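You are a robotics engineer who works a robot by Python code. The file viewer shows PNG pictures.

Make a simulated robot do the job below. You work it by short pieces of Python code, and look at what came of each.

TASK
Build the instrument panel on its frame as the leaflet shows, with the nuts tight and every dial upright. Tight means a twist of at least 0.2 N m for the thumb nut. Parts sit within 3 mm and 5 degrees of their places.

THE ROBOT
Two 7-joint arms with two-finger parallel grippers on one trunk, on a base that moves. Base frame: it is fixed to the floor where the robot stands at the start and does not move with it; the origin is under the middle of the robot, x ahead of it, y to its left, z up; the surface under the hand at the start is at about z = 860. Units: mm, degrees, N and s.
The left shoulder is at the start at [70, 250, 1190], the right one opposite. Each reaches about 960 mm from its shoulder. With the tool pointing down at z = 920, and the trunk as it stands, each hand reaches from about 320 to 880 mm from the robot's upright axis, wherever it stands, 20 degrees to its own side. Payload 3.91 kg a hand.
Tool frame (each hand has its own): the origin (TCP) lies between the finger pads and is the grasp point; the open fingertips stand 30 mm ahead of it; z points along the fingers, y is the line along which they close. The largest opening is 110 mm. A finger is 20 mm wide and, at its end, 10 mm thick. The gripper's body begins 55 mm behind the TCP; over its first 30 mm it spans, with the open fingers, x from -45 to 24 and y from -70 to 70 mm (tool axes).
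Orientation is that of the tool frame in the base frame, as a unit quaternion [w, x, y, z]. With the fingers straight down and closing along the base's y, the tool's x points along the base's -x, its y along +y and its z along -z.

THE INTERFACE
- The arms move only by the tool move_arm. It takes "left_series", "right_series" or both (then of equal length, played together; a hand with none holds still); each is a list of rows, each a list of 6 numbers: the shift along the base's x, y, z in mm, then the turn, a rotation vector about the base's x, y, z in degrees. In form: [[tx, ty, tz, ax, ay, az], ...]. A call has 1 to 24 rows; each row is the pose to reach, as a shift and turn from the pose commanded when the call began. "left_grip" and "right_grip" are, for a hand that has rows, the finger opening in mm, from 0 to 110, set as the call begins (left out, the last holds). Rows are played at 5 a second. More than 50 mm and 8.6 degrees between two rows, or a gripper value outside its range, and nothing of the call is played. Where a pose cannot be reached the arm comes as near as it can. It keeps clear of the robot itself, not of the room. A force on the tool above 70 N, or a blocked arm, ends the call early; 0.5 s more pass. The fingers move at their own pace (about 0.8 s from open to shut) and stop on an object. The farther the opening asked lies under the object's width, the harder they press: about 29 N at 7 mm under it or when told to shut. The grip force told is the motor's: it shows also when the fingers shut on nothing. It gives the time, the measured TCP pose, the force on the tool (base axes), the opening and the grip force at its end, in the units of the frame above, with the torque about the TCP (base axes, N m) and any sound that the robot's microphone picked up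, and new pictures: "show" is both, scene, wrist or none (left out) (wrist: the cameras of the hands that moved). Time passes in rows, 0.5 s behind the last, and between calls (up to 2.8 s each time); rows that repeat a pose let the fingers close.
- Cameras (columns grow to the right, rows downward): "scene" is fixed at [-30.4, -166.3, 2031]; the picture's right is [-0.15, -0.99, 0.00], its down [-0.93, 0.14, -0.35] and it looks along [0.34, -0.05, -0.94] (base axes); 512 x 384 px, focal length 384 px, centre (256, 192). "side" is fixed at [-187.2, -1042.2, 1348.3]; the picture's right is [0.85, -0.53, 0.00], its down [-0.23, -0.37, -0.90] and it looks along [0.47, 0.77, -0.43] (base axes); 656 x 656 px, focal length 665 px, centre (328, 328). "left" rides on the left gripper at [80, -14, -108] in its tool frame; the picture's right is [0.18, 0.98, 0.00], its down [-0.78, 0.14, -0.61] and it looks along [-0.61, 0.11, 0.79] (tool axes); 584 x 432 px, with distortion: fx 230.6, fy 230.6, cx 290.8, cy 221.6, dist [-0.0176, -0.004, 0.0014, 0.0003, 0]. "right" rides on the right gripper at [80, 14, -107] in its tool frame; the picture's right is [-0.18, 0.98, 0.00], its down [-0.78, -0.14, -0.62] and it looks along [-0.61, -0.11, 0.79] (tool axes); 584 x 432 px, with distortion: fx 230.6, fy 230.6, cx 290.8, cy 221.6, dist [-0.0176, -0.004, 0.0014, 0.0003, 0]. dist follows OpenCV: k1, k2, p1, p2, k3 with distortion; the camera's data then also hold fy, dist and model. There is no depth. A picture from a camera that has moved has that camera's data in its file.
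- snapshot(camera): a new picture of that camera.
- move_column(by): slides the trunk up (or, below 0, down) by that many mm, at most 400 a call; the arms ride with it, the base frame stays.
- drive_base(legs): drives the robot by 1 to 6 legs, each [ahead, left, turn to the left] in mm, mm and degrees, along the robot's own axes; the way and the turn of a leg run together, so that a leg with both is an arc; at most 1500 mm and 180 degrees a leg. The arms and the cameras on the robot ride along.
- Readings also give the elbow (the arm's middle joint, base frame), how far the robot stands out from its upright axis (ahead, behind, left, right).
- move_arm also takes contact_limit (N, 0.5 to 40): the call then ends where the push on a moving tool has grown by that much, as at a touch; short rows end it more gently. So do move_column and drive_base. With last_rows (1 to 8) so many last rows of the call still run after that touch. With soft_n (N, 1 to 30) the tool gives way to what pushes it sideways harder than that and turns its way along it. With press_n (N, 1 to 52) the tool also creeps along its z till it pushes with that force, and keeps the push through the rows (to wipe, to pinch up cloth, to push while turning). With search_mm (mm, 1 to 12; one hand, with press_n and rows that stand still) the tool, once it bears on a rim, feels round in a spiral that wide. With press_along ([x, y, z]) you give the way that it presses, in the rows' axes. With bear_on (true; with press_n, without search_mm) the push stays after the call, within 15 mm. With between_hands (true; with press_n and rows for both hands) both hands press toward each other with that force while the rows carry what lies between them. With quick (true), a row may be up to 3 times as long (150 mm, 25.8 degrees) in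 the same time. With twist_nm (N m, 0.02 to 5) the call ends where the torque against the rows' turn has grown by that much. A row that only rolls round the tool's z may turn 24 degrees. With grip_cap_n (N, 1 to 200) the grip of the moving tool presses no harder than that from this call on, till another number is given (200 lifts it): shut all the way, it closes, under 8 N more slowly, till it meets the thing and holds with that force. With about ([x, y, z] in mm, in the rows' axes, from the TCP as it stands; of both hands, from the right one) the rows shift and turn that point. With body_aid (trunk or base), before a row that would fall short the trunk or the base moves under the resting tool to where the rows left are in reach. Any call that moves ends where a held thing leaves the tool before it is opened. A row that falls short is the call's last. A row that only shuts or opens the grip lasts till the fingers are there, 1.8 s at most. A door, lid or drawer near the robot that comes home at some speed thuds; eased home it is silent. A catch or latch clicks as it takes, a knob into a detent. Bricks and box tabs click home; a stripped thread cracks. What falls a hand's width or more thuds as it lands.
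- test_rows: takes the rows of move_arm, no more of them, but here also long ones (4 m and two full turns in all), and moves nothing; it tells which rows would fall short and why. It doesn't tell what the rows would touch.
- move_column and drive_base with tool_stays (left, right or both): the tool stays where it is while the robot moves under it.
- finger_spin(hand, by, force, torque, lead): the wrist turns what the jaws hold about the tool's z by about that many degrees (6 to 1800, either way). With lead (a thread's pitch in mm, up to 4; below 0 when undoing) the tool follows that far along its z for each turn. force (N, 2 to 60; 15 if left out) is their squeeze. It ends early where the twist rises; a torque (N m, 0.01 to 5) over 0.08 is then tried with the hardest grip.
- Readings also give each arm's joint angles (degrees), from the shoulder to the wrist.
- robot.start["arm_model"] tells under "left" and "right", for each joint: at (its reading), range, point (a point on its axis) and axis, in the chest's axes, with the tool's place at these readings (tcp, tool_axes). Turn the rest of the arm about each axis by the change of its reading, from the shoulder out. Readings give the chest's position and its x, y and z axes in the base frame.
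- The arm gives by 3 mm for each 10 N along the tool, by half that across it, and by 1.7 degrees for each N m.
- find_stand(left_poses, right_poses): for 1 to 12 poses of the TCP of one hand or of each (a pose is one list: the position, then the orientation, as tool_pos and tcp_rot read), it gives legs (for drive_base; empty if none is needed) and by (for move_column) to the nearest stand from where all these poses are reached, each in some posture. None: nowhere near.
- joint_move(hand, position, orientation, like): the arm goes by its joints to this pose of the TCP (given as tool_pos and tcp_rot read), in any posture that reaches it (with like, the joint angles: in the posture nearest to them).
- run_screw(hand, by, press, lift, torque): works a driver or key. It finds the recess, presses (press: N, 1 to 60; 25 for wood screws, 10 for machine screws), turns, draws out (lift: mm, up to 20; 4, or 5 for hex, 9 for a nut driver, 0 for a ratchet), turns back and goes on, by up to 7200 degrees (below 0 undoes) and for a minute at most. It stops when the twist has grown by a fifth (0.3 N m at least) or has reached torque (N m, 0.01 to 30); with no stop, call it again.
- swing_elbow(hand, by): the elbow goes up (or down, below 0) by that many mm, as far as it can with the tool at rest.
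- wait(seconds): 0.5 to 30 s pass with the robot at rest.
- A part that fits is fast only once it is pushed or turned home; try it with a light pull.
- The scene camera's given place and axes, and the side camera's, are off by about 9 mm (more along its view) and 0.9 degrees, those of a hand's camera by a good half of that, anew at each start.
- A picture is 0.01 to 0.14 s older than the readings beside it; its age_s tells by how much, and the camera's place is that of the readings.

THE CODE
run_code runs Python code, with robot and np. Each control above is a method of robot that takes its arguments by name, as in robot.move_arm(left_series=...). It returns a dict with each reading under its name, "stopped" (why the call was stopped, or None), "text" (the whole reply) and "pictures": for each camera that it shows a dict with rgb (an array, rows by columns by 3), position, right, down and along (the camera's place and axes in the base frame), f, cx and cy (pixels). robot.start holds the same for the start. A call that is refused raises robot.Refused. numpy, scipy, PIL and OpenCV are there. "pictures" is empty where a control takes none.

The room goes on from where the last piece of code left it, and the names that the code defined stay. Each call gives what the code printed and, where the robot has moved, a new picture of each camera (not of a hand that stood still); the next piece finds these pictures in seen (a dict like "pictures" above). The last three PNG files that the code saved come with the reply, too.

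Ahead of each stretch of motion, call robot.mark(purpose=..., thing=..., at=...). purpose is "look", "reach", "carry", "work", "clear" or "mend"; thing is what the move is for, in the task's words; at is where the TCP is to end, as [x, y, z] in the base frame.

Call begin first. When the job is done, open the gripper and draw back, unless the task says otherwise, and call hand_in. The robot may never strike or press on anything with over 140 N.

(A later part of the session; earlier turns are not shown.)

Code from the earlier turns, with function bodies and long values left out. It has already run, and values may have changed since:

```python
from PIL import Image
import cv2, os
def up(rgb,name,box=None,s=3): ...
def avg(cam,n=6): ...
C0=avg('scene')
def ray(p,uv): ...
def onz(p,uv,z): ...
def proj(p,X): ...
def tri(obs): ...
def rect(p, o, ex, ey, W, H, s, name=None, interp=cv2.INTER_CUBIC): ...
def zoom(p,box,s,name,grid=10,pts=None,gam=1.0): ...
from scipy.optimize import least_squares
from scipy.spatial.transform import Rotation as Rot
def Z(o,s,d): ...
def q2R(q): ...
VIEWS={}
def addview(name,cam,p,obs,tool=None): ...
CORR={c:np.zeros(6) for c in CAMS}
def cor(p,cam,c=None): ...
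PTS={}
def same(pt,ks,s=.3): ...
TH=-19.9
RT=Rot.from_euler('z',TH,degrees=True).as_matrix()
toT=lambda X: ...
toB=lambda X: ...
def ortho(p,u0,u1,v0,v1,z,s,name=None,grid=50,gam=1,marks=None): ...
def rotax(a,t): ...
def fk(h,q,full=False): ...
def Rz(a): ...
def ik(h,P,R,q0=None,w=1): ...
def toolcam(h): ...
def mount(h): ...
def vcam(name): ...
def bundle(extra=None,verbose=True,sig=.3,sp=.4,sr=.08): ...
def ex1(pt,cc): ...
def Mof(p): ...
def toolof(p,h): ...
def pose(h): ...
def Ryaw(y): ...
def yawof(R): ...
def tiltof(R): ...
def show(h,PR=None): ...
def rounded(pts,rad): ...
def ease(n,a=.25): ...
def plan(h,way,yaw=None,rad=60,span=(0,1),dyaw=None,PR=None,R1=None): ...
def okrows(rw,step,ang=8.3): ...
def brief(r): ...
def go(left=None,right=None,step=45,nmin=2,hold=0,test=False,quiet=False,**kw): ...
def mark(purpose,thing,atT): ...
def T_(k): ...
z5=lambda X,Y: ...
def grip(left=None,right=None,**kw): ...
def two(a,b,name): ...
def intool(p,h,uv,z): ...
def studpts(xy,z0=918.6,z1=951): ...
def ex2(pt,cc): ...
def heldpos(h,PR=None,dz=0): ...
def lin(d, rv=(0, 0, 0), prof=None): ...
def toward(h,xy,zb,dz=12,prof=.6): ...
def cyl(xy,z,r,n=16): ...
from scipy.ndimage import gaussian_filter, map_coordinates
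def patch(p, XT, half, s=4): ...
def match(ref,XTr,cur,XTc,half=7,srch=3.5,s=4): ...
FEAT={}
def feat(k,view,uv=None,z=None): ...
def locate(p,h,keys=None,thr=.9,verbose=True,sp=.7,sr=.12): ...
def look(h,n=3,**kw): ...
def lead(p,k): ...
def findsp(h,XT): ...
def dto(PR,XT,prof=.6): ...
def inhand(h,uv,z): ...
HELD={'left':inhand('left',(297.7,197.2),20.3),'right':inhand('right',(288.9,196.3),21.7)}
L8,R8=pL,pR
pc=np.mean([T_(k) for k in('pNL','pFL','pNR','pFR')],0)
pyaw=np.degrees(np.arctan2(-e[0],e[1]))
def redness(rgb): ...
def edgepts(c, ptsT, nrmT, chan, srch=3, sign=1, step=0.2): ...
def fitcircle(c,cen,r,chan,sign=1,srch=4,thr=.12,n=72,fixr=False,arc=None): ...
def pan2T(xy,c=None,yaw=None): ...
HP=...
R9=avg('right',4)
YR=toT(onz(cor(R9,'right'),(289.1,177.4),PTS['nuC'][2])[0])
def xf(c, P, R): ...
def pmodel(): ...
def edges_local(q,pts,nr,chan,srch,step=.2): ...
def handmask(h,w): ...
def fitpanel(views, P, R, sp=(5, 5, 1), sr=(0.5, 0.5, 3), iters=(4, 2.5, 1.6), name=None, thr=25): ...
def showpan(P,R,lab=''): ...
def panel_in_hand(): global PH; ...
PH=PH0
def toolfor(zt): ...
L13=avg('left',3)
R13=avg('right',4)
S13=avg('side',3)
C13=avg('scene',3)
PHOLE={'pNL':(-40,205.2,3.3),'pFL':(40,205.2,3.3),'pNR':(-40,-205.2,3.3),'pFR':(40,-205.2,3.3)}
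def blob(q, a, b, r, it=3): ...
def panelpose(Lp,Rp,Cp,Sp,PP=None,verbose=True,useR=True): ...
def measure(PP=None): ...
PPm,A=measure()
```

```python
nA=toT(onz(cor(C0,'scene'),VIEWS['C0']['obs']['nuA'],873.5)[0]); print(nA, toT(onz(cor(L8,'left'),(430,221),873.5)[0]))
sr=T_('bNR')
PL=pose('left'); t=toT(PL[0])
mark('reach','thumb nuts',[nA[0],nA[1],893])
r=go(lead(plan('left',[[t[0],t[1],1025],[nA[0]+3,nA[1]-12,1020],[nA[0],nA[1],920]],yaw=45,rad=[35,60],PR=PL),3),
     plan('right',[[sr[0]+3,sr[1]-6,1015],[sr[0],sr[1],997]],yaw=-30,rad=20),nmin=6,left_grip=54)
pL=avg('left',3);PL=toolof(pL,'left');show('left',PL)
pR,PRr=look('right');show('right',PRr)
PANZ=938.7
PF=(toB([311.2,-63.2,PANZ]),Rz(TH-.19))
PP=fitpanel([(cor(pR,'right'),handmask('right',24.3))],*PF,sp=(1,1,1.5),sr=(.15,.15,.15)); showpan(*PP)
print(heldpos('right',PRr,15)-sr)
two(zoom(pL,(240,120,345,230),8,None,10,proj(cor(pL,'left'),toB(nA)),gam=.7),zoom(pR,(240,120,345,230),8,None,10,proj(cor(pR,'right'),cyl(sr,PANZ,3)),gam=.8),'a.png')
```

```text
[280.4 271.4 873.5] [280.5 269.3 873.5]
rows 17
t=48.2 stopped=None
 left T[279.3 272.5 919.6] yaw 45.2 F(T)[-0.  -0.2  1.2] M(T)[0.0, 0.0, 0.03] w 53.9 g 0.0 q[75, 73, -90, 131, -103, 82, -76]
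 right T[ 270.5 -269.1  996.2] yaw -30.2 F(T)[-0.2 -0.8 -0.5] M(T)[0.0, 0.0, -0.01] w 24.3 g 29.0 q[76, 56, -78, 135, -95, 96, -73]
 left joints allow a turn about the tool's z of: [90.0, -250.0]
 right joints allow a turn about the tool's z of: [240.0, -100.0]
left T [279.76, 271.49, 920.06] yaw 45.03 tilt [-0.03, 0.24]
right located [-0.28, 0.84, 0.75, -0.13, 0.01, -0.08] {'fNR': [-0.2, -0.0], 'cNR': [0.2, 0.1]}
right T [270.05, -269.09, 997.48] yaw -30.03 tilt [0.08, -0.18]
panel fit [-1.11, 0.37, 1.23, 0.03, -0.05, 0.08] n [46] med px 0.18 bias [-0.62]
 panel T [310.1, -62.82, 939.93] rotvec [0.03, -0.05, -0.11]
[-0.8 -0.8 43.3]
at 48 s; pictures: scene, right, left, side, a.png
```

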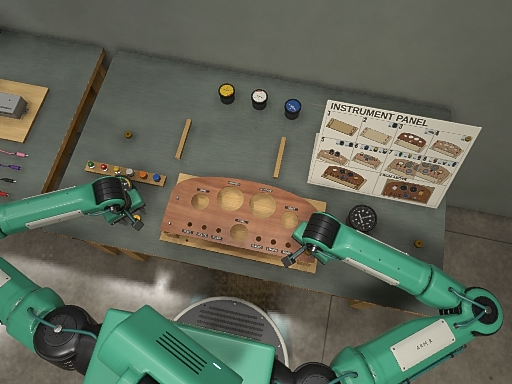

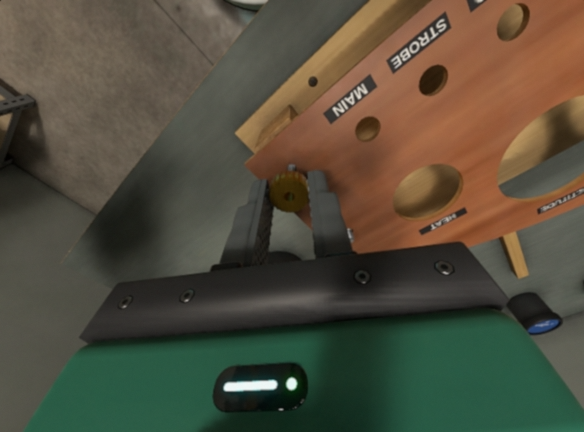

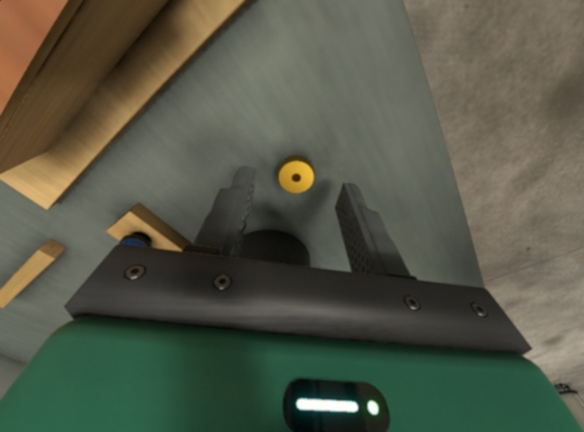

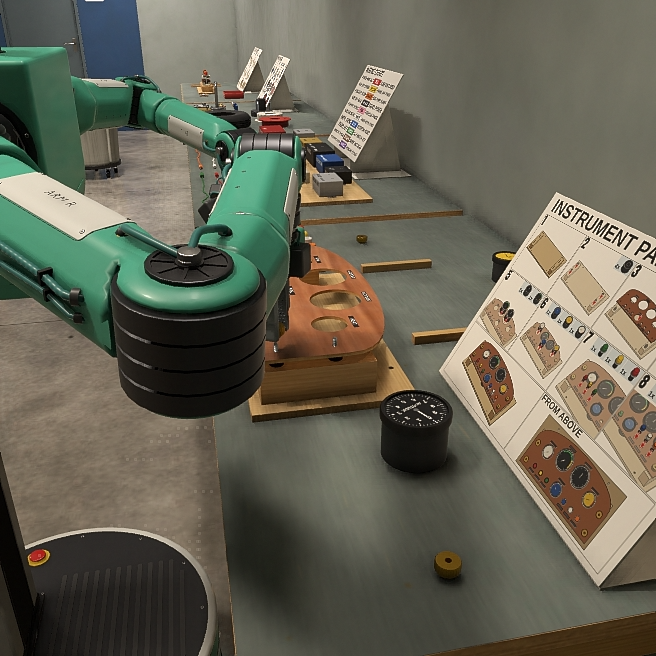

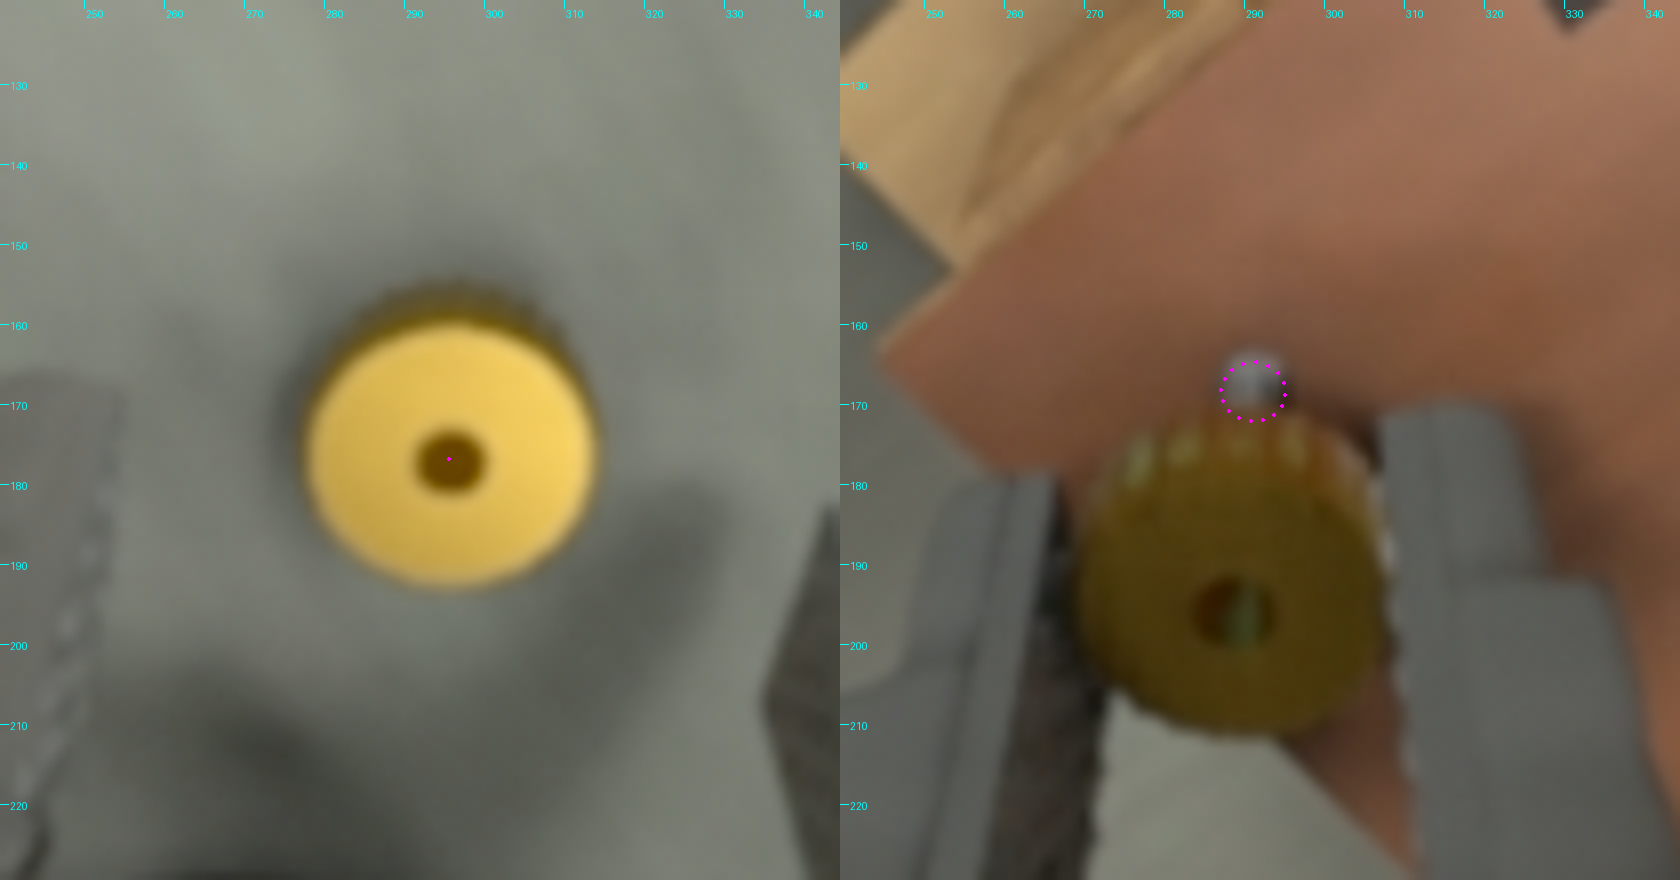

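```python
YL=toT(onz(cor(pL,'left'),(295.9,177.25),873.5)[0]); print(YL)
REFNUT={'left':(cor(pL,'left'),YL.copy()),'right':(cor(R9,'right'),YR.copy())}
mark('carry','thumb nuts',[sr[0],sr[1],984])
r=go(dto(PL,[YL[0],YL[1],892.8]),lin([0,1.5,-8.4],prof=.6),step=9,left_grip=42,quiet=True)
r=grip(left=0)
def studlook(h,k,w,dz=15,name=None):
    p=avg(h,3); PR=toolof(p,h)
    P,R=fitpanel([(cor(p,h),handmask(h,w))],*PF,sp=(1.2,1.2,1.),sr=(.15,.15,.15))
    a,b,_=PHOLE['p'+k]; s=toT(P+R@[a,b,0]); e=heldpos(h,PR,dz)-s
    print(h,k,'stud',s.round(2).tolist(),'held-stud',e.round(2).tolist(),'tcp-stud',(toT(PR[0])-s).round(2).tolist(),'yaw %.1f'%yawof(PR[1]),'tilt',tiltof(PR[1]).round(2).tolist())
    im=zoom(p,(240,140,345,250),8,name,10,proj(cor(p,h),cyl(s,s[2],3)),gam=.8)
    return p,PR,e,im
pR,PRr,eR,im=studlook('right','NR',24.3)
pL=avg('left',3);PL=toolof(pL,'left');show('left',PL)
two(zoom(pL,(240,140,345,250),8,None,10,proj(cor(pL,'left'),toB(YL)),gam=.7),im,'a.png')
```

```text
[280.3 271.7 873.5]
t=50.2 stopped=None
 left T[281.3 271.5 892.2] yaw 45.2 F(T)[-0.3  0.4  0.5] M(T)[-0.01, 0.01, 0.0] w 24.4 g 29.6 q[72, 72, -91, 129, -106, 80, -76]
 right T[ 269.  -267.7  988.4] yaw -30.2 F(T)[ 0.  -0.4 -0.6] M(T)[0.01, -0.03, -0.02] w 24.3 g 28.9 q[75, 56, -78, 135, -96, 96, -73]
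 left joints allow a turn about the tool's z of: [90.0, -250.0]
panel fit [-2.03, 2.14, 1.45, 0.04, -0.04, 0.04] n [47] med px 0.18 bias [-0.75]
right NR stud [268.64, -266.15, 939.99] held-stud [-0.97, -0.79, 13.67] tcp-stud [-0.53, -0.44, 48.57] yaw -30.1 tilt [-0.08, -0.06]
left T [281.41, 272.18, 892.5] yaw 45.05 tilt [-0.23, 0.15]
at 50 s; pictures: scene, right, left, side, a.png
```

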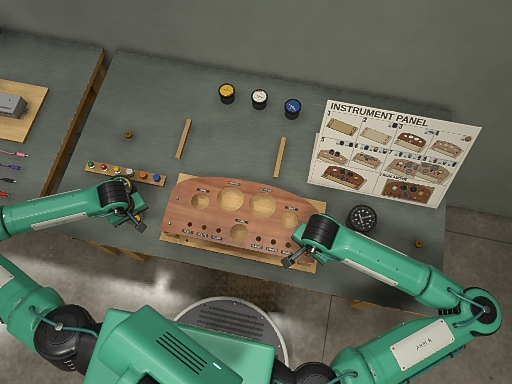

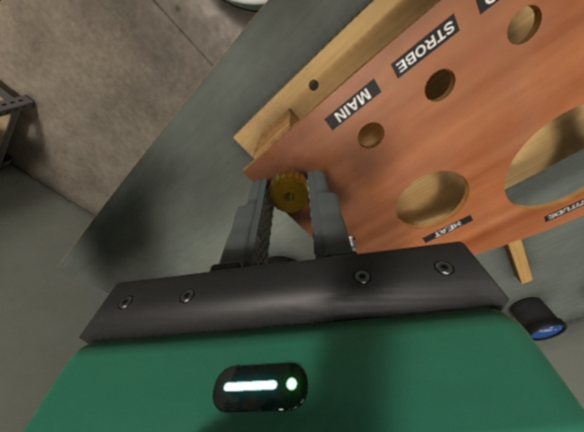

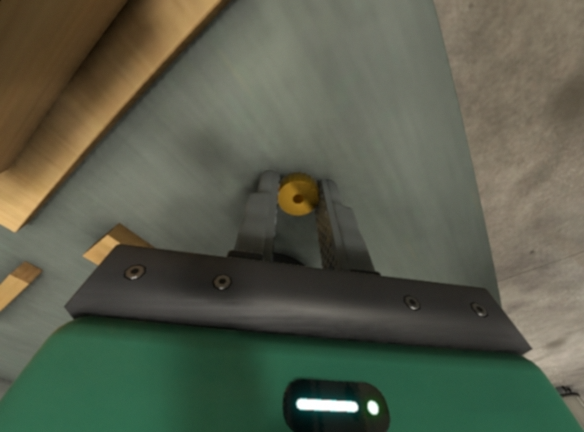

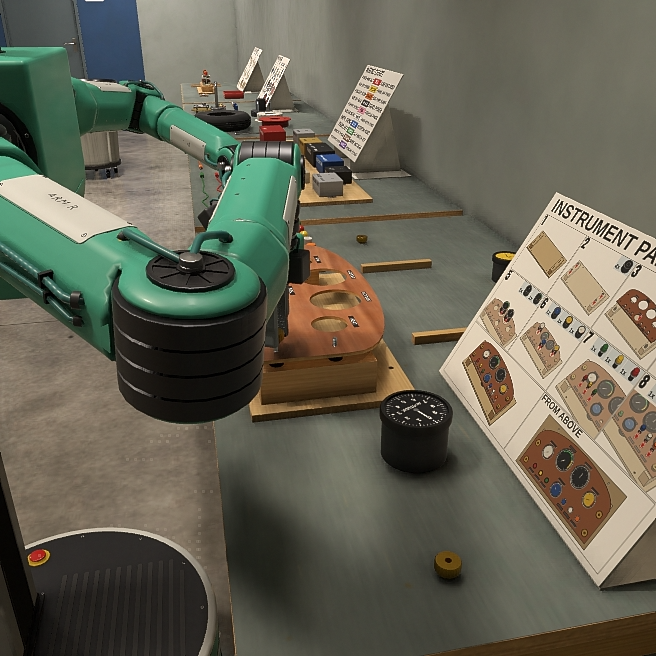

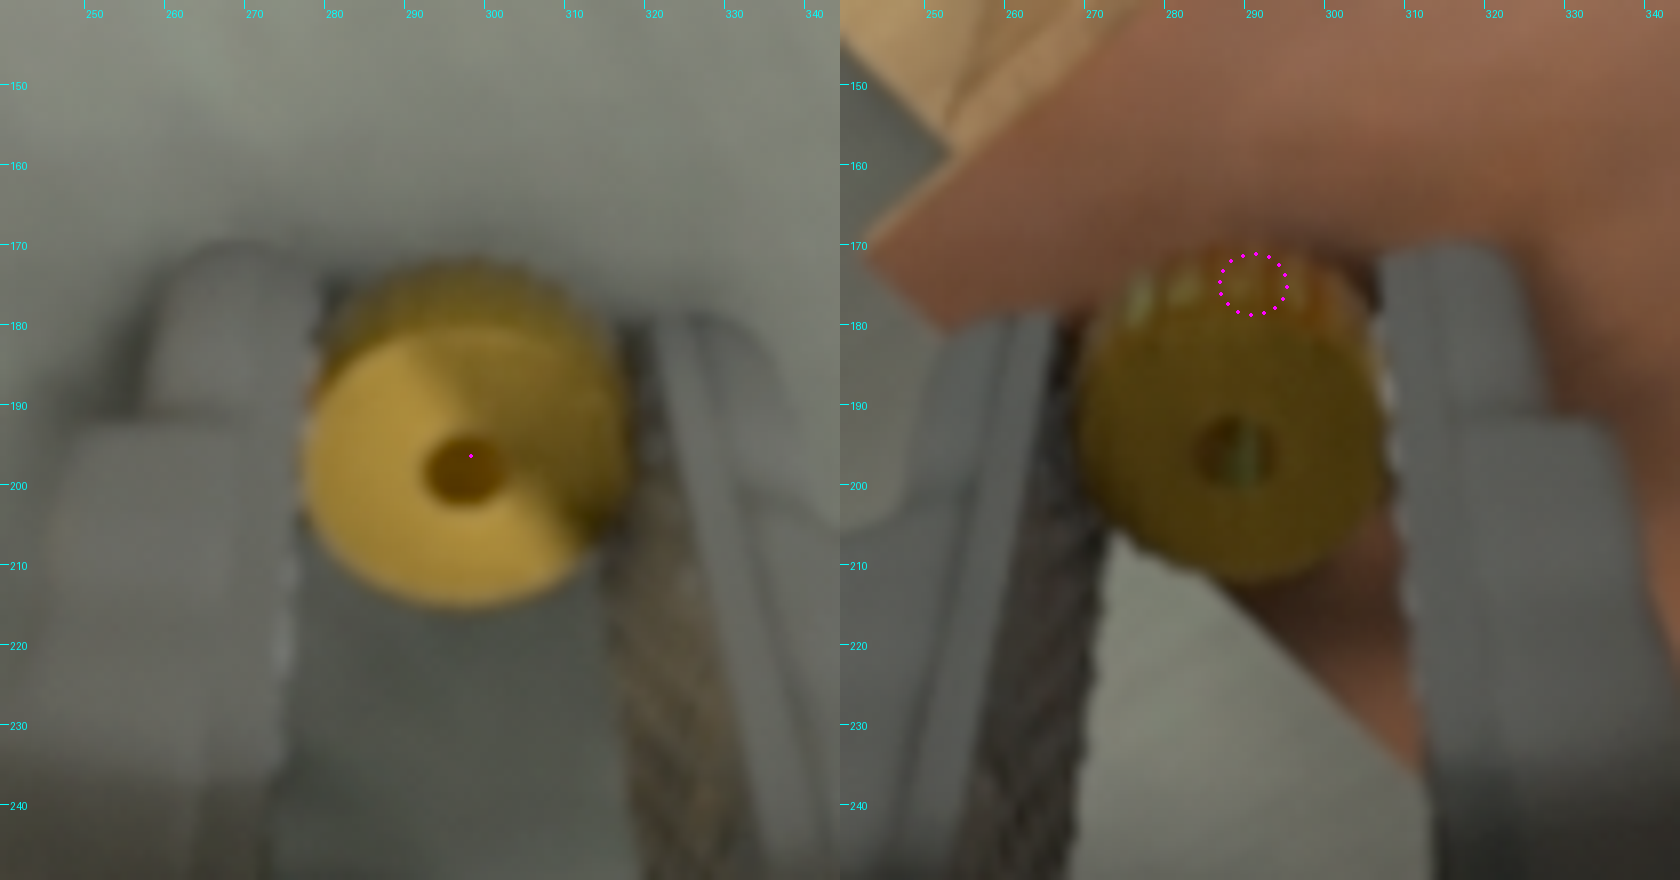

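```python
HELD['left']=inhand('left',(297.6,198.3),19.3); print(HELD)
r=go(right=lin([.85,.65,-8],prof=.2),step=1.2,contact_limit=4)
pR,PRr,eR,im=studlook('right','NR',24.3,name='a.png')
```

```text
{'left': array([-0.4,  0.2, 19.3]), 'right': array([ 0.2, -0.5, 19.9])}
rows 9
t=52.5 stopped=None
 left T[281.2 271.4 892.2] yaw 45.2 F(T)[ 0.1 -0.8  0.2] M(T)[0.01, -0.04, -0.02] w 24.4 g 28.9 q[72, 72, -91, 129, -106, 80, -76]
 right T[ 270.9 -269.1  981.2] yaw -30.2 F(T)[-0.3  0.4 -0.8] M(T)[-0.01, -0.03, 0.01] w 24.3 g 29.1 q[75, 56, -78, 134, -97, 95, -73]
 right joints allow a turn about the tool's z of: [240.0, -100.0]
panel fit [-0.79, 0.02, 0.95, 0.07, -0.0, 0.01] n [45] med px 0.20 bias [-0.89]
right NR stud [269.78, -268.25, 939.42] held-stud [0.72, -1.1, 6.45] tcp-stud [1.19, -0.8, 41.34] yaw -30.1 tilt [-0.12, 0.0]
at 53 s; pictures: scene, right, side, a.png
```

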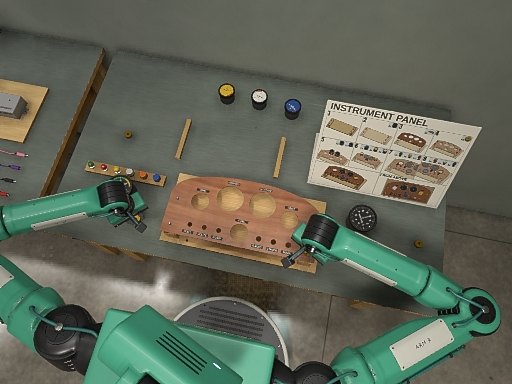

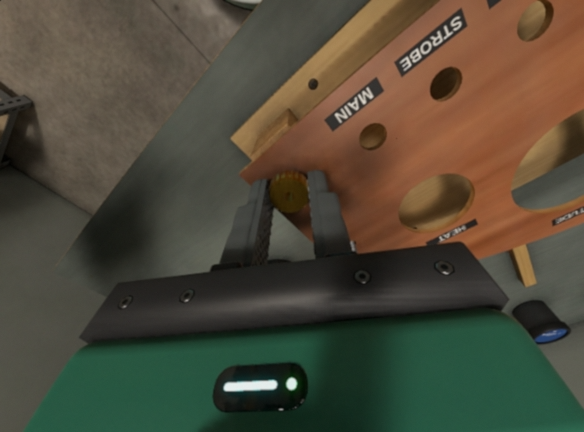

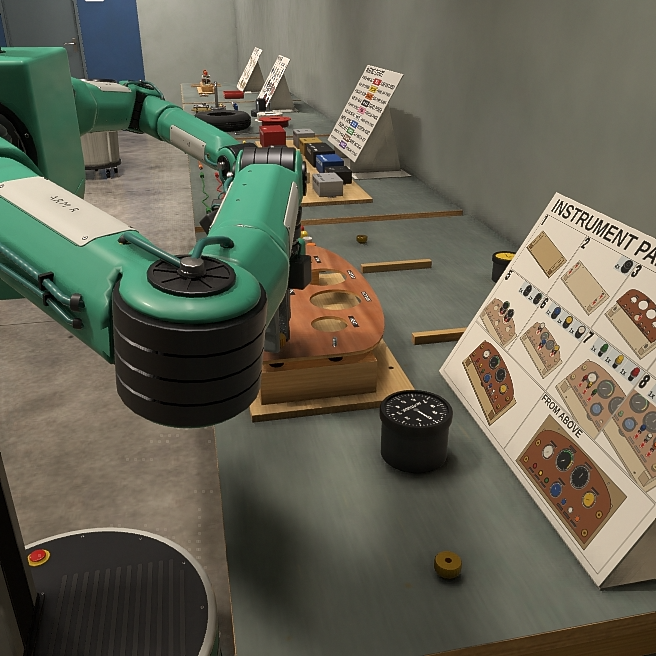

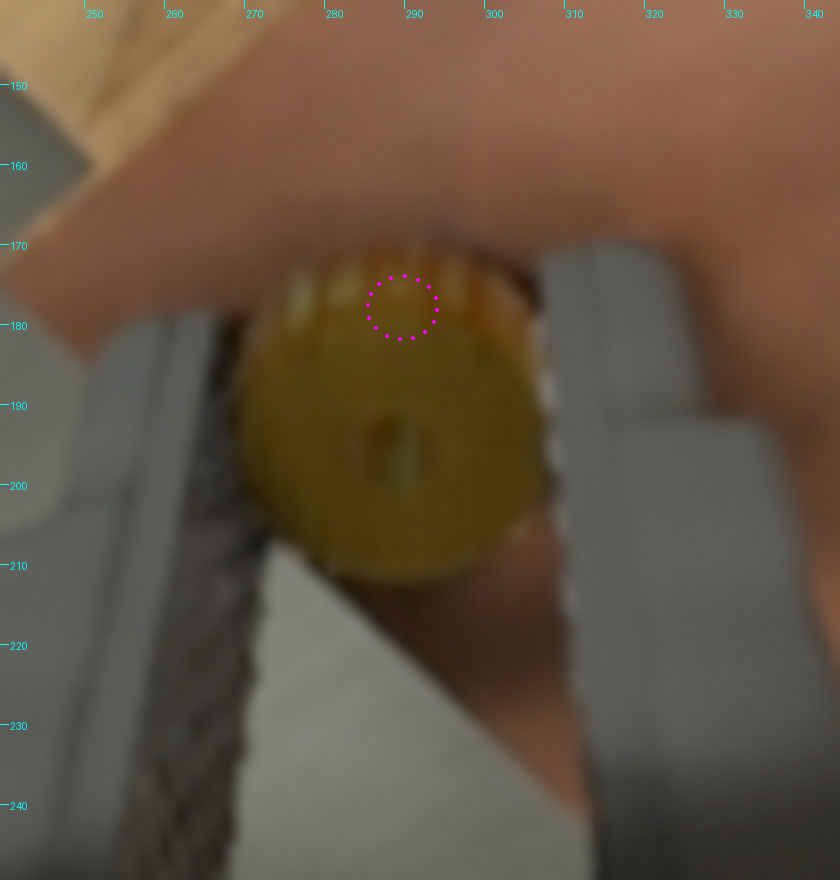

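```python
r=go(right=lin([-.35,.5,-6.5],prof=.3),step=1.0,contact_limit=4)
pR,PRr,eR,im=studlook('right','NR',24.3,name='a.png')
```

```text
rows 9
t=53.8 stopped=stopped in row 4 (right hand): the force on the tool changed by as much as was asked; the commanded pose now lies on the row's line, as far along as the tool got
 left T[281.4 271.  892.3] yaw 45.2 F(T)[-0.1 -0.4  0.2] M(T)[-0.02, -0.02, 0.0] w 24.4 g 28.8 q[72, 72, -91, 129, -106, 80, -76]
 right T[ 269.6 -269.6  979.5] yaw -30.2 F(T)[ 0.3 -3.9 -0.7] M(T)[-0.06, -0.02, -0.01] w 24.3 g 29.0 q[74, 56, -79, 134, -98, 95, -73]
 right joints allow a turn about the tool's z of: [240.0, -100.0]
 stopped in row 4 (right hand): the force on the tool changed by as much as was asked; the commanded pose now lies on the row's line, as far along as the tool got
panel fit [-0.73, -0.64, 0.95, 0.04, -0.05, 0.02] n [48] med px 0.18 bias [-0.85]
right NR stud [269.87, -268.92, 939.48] held-stud [0.19, -0.84, 4.81] tcp-stud [0.61, -0.32, 39.7] yaw -30.1 tilt [-0.04, -0.35]
at 54 s; pictures: scene, side, a.png
```

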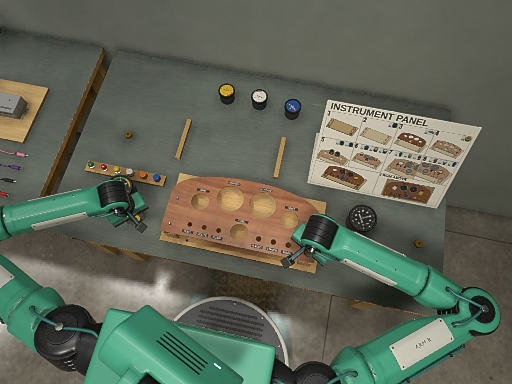

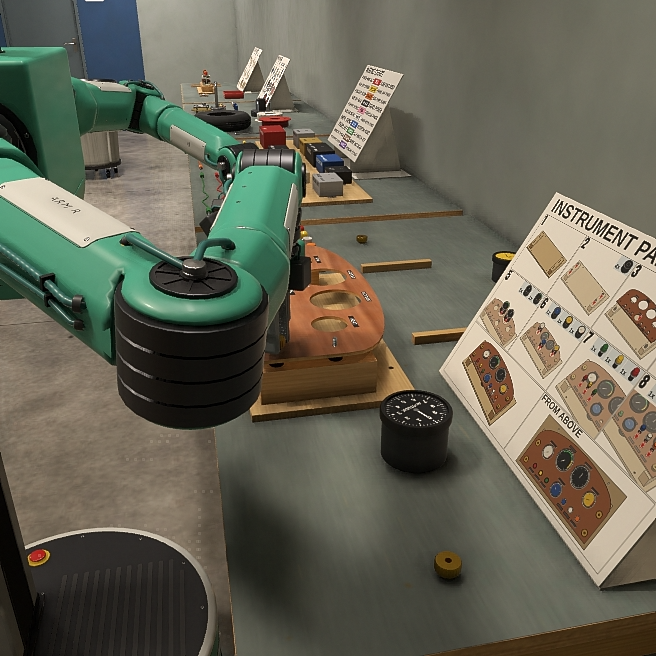

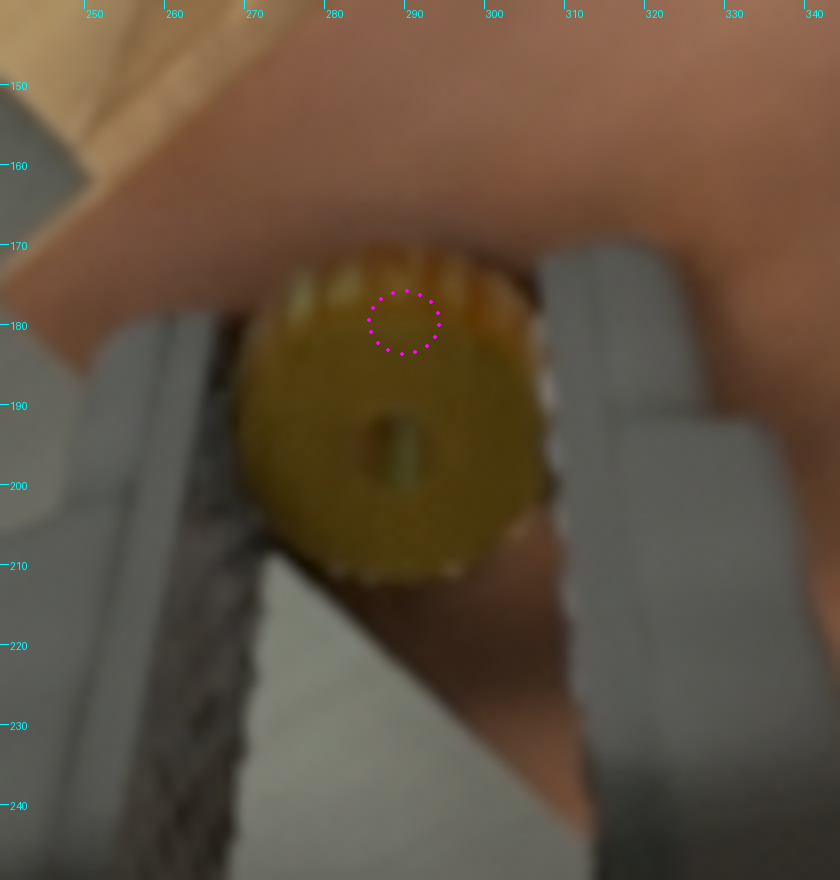

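```python
mark('work','thumb nut',[sr[0],sr[1],976])
d=[float(x) for x in toB([0,-.7,0])]+[0,0,0]
r=robot.move_arm(right_series=[d]*3,press_n=5); brief(r)
pR,PRr,eR,im=studlook('right','NR',24.3,name='a.png')
```

```text
t=54.5 stopped=None
 left T[281.2 271.2 892.3] yaw 45.2 F(T)[ 0.5 -0.  -0.2] M(T)[-0.01, 0.01, 0.0] w 24.4 g 28.9 q[72, 72, -91, 129, -106, 80, -76]
 right T[ 269.6 -269.6  979.5] yaw -30.2 F(T)[-0.2 -4.2  4.4] M(T)[-0.13, 0.02, 0.03] w 24.3 g 29.5 q[74, 56, -79, 134, -98, 95, -73]
 right joints allow a turn about the tool's z of: [250.0, -100.0]
panel fit [-0.8, -0.59, 0.81, 0.04, -0.03, 0.01] n [48] med px 0.15 bias [-0.81]
right NR stud [269.76, -268.86, 939.36] held-stud [0.21, -0.84, 4.85] tcp-stud [0.62, -0.32, 39.75] yaw -30.1 tilt [-0.03, -0.36]
at 55 s; pictures: scene, side, a.png
```

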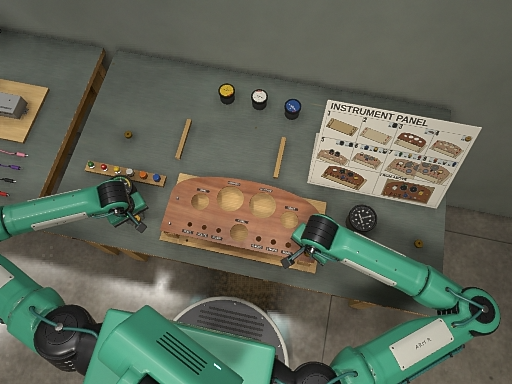

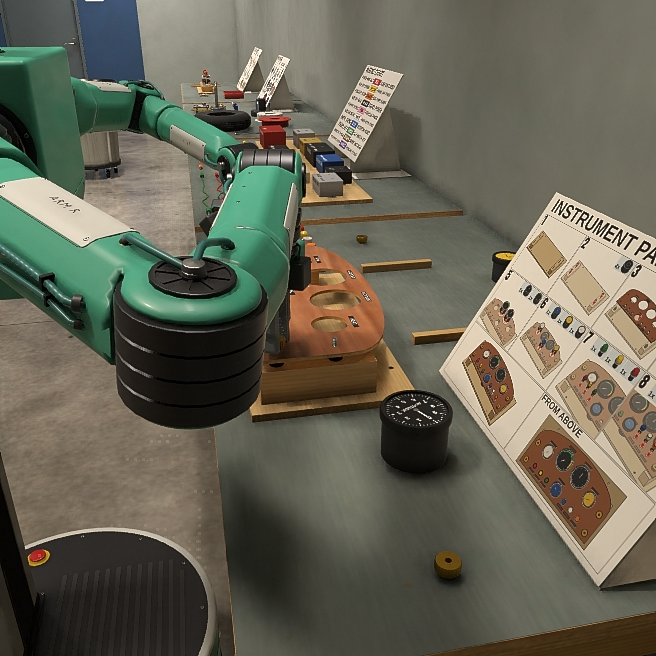

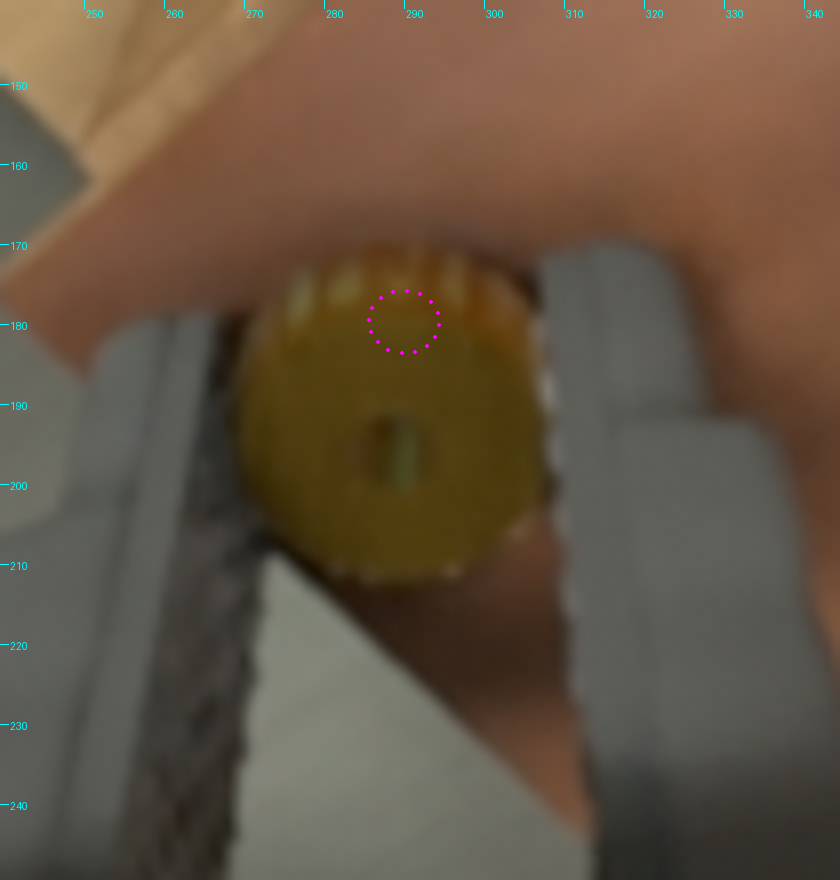

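```python
r=robot.finger_spin(hand='right',by=720,force=15,torque=0.3,lead=1.0); brief(r)
pR,PRr,eR,im=studlook('right','NR',33,name='a.png')
```

```text
t=90.6 stopped=None
 left T[281.3 271.6 892.2] yaw 45.2 F(T)[ 0.4 -0.5 -0.6] M(T)[0.0, -0.03, -0.03] w 24.4 g 29.0 q[72, 72, -91, 129, -106, 80, -76]
 right T[ 270.1 -267.5  977.7] yaw 150.0 F(T)[0.1 0.3 0.3] M(T)[0.0, -0.01, 0.0] w 38.8 g 0.1 q[53, 51, -54, 134, -103, 109, 104]
 fingers rolled: 720.0
 strokes: 5
panel fit [-1.9, 0.85, 2.91, 0.18, 0.19, -0.01] n [90] med px 0.20 bias [-0.6]
right NR stud [268.6, -267.4, 941.11] held-stud [1.82, -0.59, 2.5] tcp-stud [1.64, -0.85, 37.41] yaw 150.1 tilt [-0.35, -0.06]
at 91 s; pictures: scene, right, side, a.png
```

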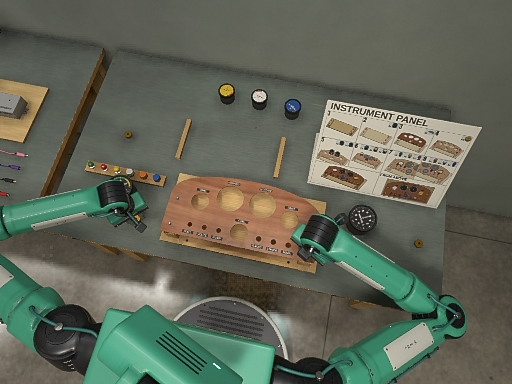

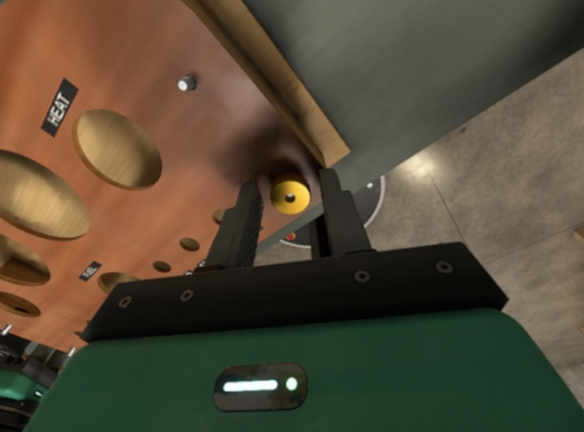

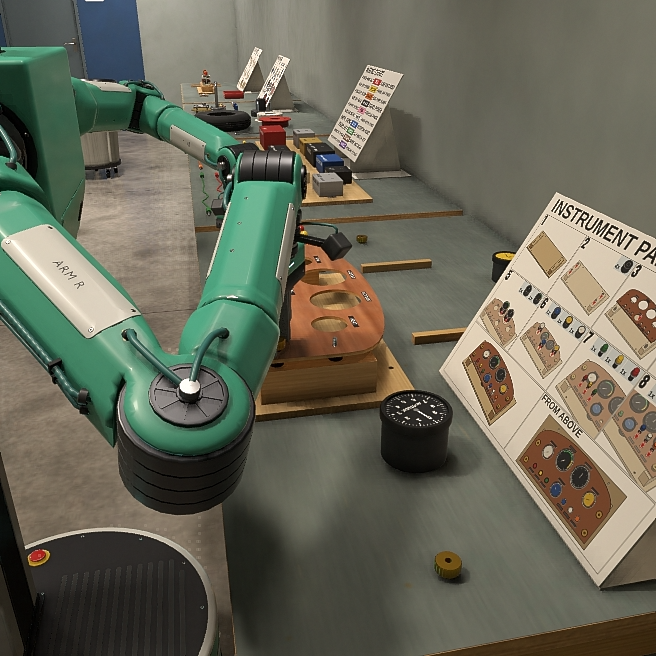

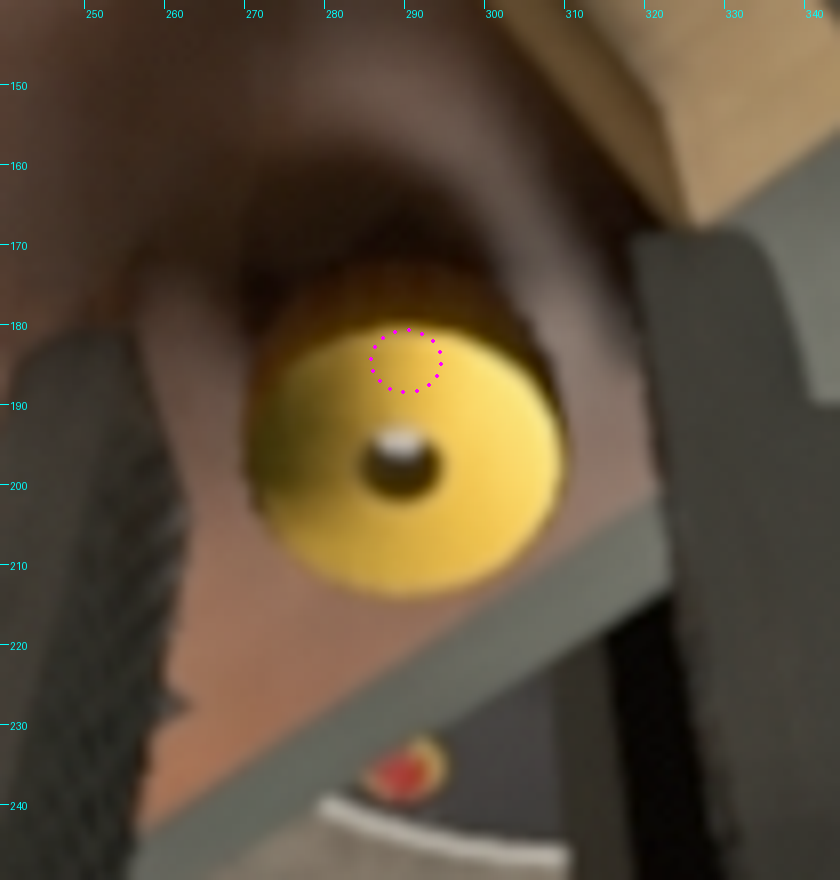

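```python
r=robot.finger_spin(hand='right',by=1800,force=15,torque=0.3,lead=1.0); brief(r); print(r['right_elbow'])
pR,PRr,eR,im=studlook('right','NR',36,name='a.png')
```

```text
t=143.0 stopped=it turns too hard, or the strokes slip, at about 0.26 N m
 left T[281.3 271.6 892.2] yaw 45.2 F(T)[ 0.2 -0.3  0.3] M(T)[-0.02, 0.02, 0.03] w 24.4 g 29.0 q[72, 72, -91, 129, -106, 80, -76]
 right T[ 269.1 -267.1  976.7] yaw 122.2 F(T)[ 0.6 -0.8  0.2] M(T)[-0.0, -0.02, -0.01] w 38.1 g 0.0 q[48, 48, -49, 134, -105, 113, 130]
 fingers rolled: 730.0
 strokes: 6
 stopped: it turns too hard, or the strokes slip, at about 0.26 N m
[-59.1, -605.8, 1029.6]
panel fit [-1.18, -0.4, 0.3, 0.01, -0.56, -0.07] n [50] med px 0.11 bias [-0.03]
right NR stud [269.08, -268.61, 938.58] held-stud [0.94, -0.03, 2.34] tcp-stud [0.79, -0.26, 37.24] yaw 122.3 tilt [-0.55, 0.24]
at 143 s; pictures: scene, right, side, a.png
```

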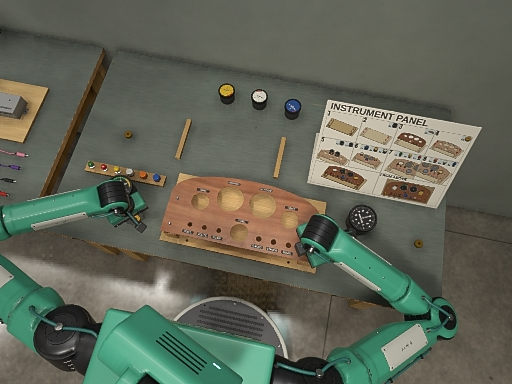

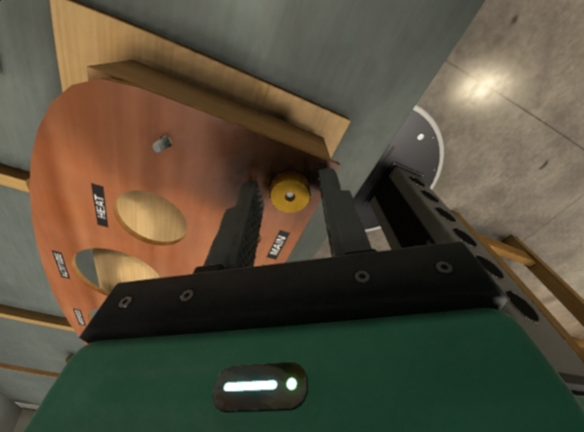

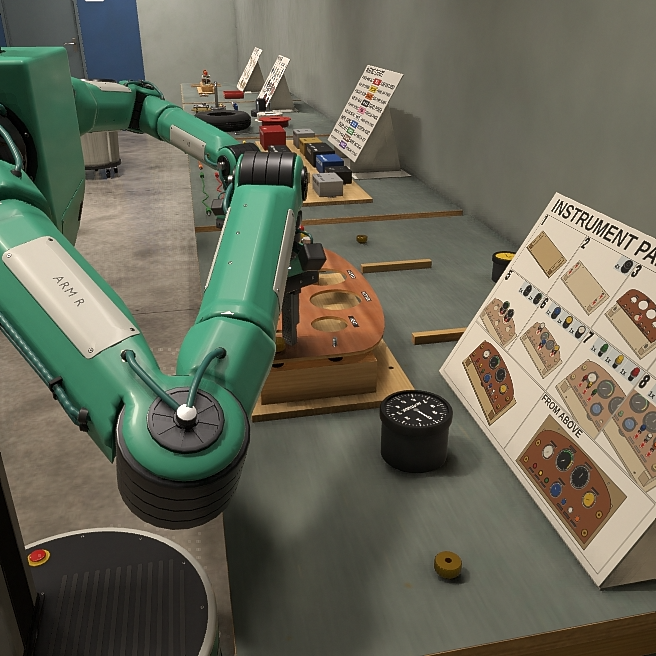

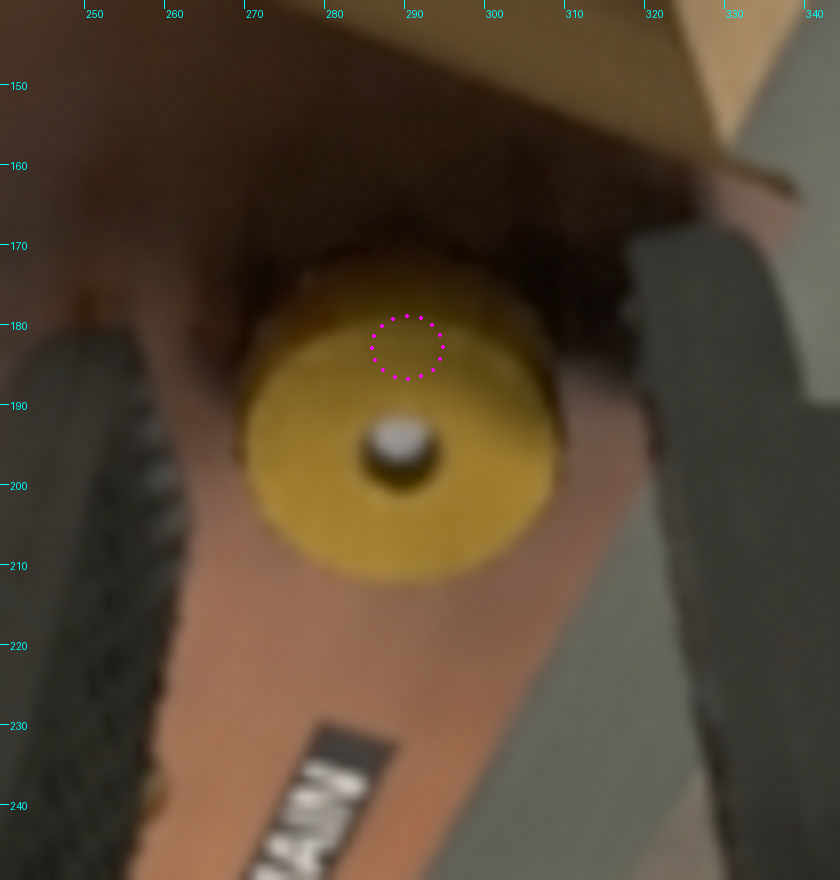

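```python
r=grip(right=0)
rows=[[0,0,0,0,0,-2.5*(i+1)] for i in range(8)]; rows+= [rows[-1]]*3
r=robot.move_arm(right_series=rows,twist_nm=0.34); brief(r)
p=avg('right',3); zoom(p,(240,140,345,250),8,'a.png',10,gam=.7)
```

```text
t=143.6 stopped=None
 left T[281.2 271.5 892.2] yaw 45.2 F(T)[ 0.4 -0.1 -0.6] M(T)[-0.02, -0.02, 0.01] w 24.4 g 29.5 q[72, 72, -91, 129, -106, 80, -76]
 right T[ 268.8 -268.2  974.7] yaw 122.2 F(T)[-1.3 -0.3  1.1] M(T)[-0.03, 0.02, 0.02] w 24.6 g 28.5 q[48, 48, -49, 134, -105, 113, 130]
 right joints allow a turn about the tool's z of: [40.0, -300.0]
t=146.7 stopped=None
 left T[281.2 271.7 892.2] yaw 45.2 F(T)[ 0.6 -0.3  0.5] M(T)[-0.0, 0.03, 0.0] w 24.4 g 29.0 q[72, 72, -91, 129, -106, 79, -76]
 right T[ 268.9 -268.2  974.7] yaw 102.5 F(T)[-1.1  3.3  0.2] M(T)[0.02, -0.08, 0.2] w 24.6 g 29.4 q[59, 54, -62, 134, -101, 103, 152]
 right joints allow a turn about the tool's z of: [20.0, -320.0]
at 147 s; pictures: scene, right, side, a.png
```

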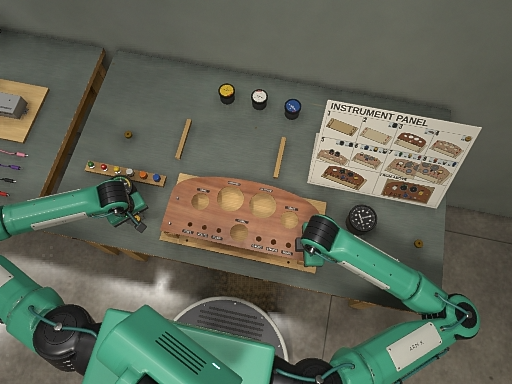

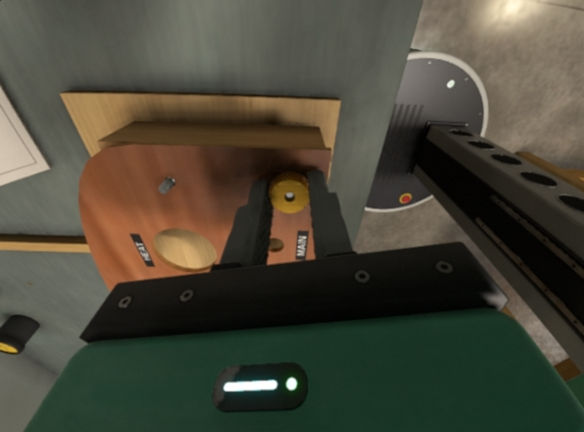

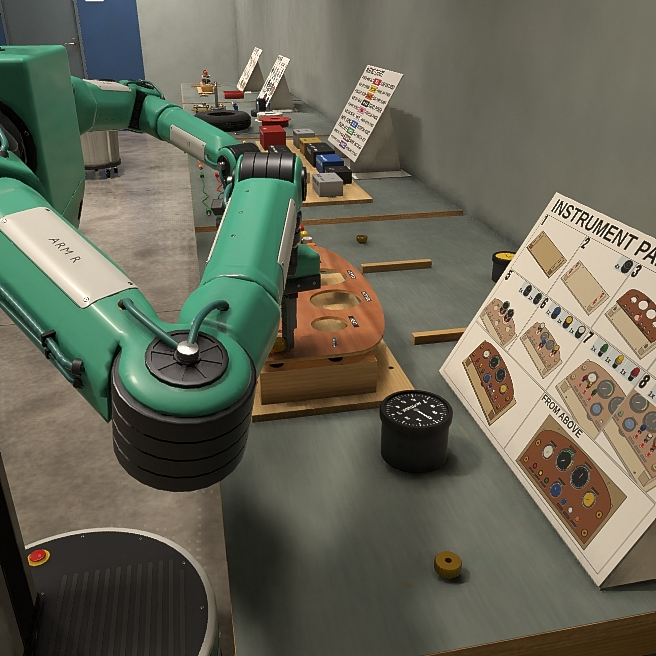

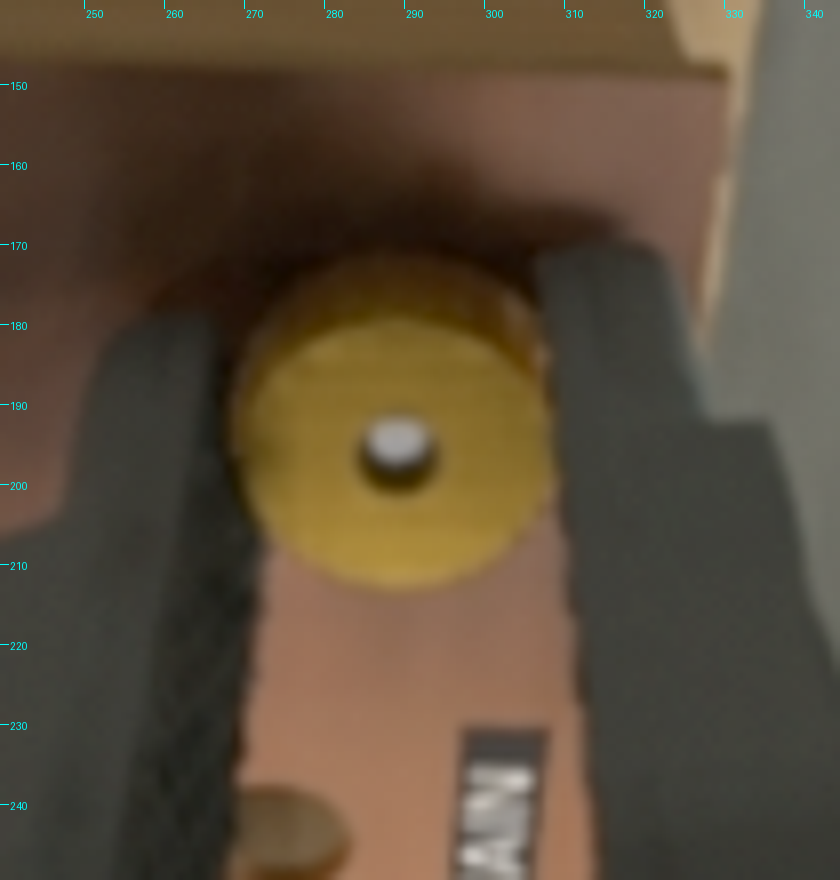

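```python
w=robot.wait(seconds=1); brief(w)
p2=avg('right',12)
def unwrap(p,h,uv,ztool=19.9,r=12.3,s=6):
    c=cor(p,h); P,R=toolof(p,h); X=toT(P+R@inhand(h,uv,ztool))
    a,z=np.meshgrid(np.radians(np.arange(-170,10,.25)),np.arange(3,-12,-1/14))
    rr=np.where(z>0,r-z,r); pts=np.stack([X[0]+rr*np.cos(a),X[1]+rr*np.sin(a),X[2]+np.minimum(z,0)],-1)
    m=proj(c,toB(pts.reshape(-1,3))).reshape(a.shape+(2,)).astype(np.float32)
    im=cv2.remap(p['rgb'].astype(np.float32)[...,:2].sum(-1),m[...,0],m[...,1],cv2.INTER_CUBIC); im=np.log(im+5)
    im=im-gaussian_filter(im,(0,30)); return np.clip(128+im*900,0,255).astype(np.uint8)
a=unwrap(pR,'right',(289.5,196.0)); b=unwrap(p2,'right',(289.3,196.3))
Image.fromarray(np.vstack([a,b])).resize((1440,840)).save('a.png')
```

```text
t=147.7 stopped=None
 left T[281.3 271.9 892.2] yaw 45.2 F(T)[ 0.1 -0.2 -0.2] M(T)[-0.03, -0.01, -0.02] w 24.4 g 28.8 q[72, 72, -91, 129, -106, 79, -76]
 right T[ 268.8 -268.2  974.7] yaw 102.4 F(T)[-1.2  2.4  0.5] M(T)[0.07, -0.04, 0.09] w 24.6 g 28.8 q[59, 54, -62, 134, -101, 103, 152]
at 148 s; pictures: scene, side, a.png
```

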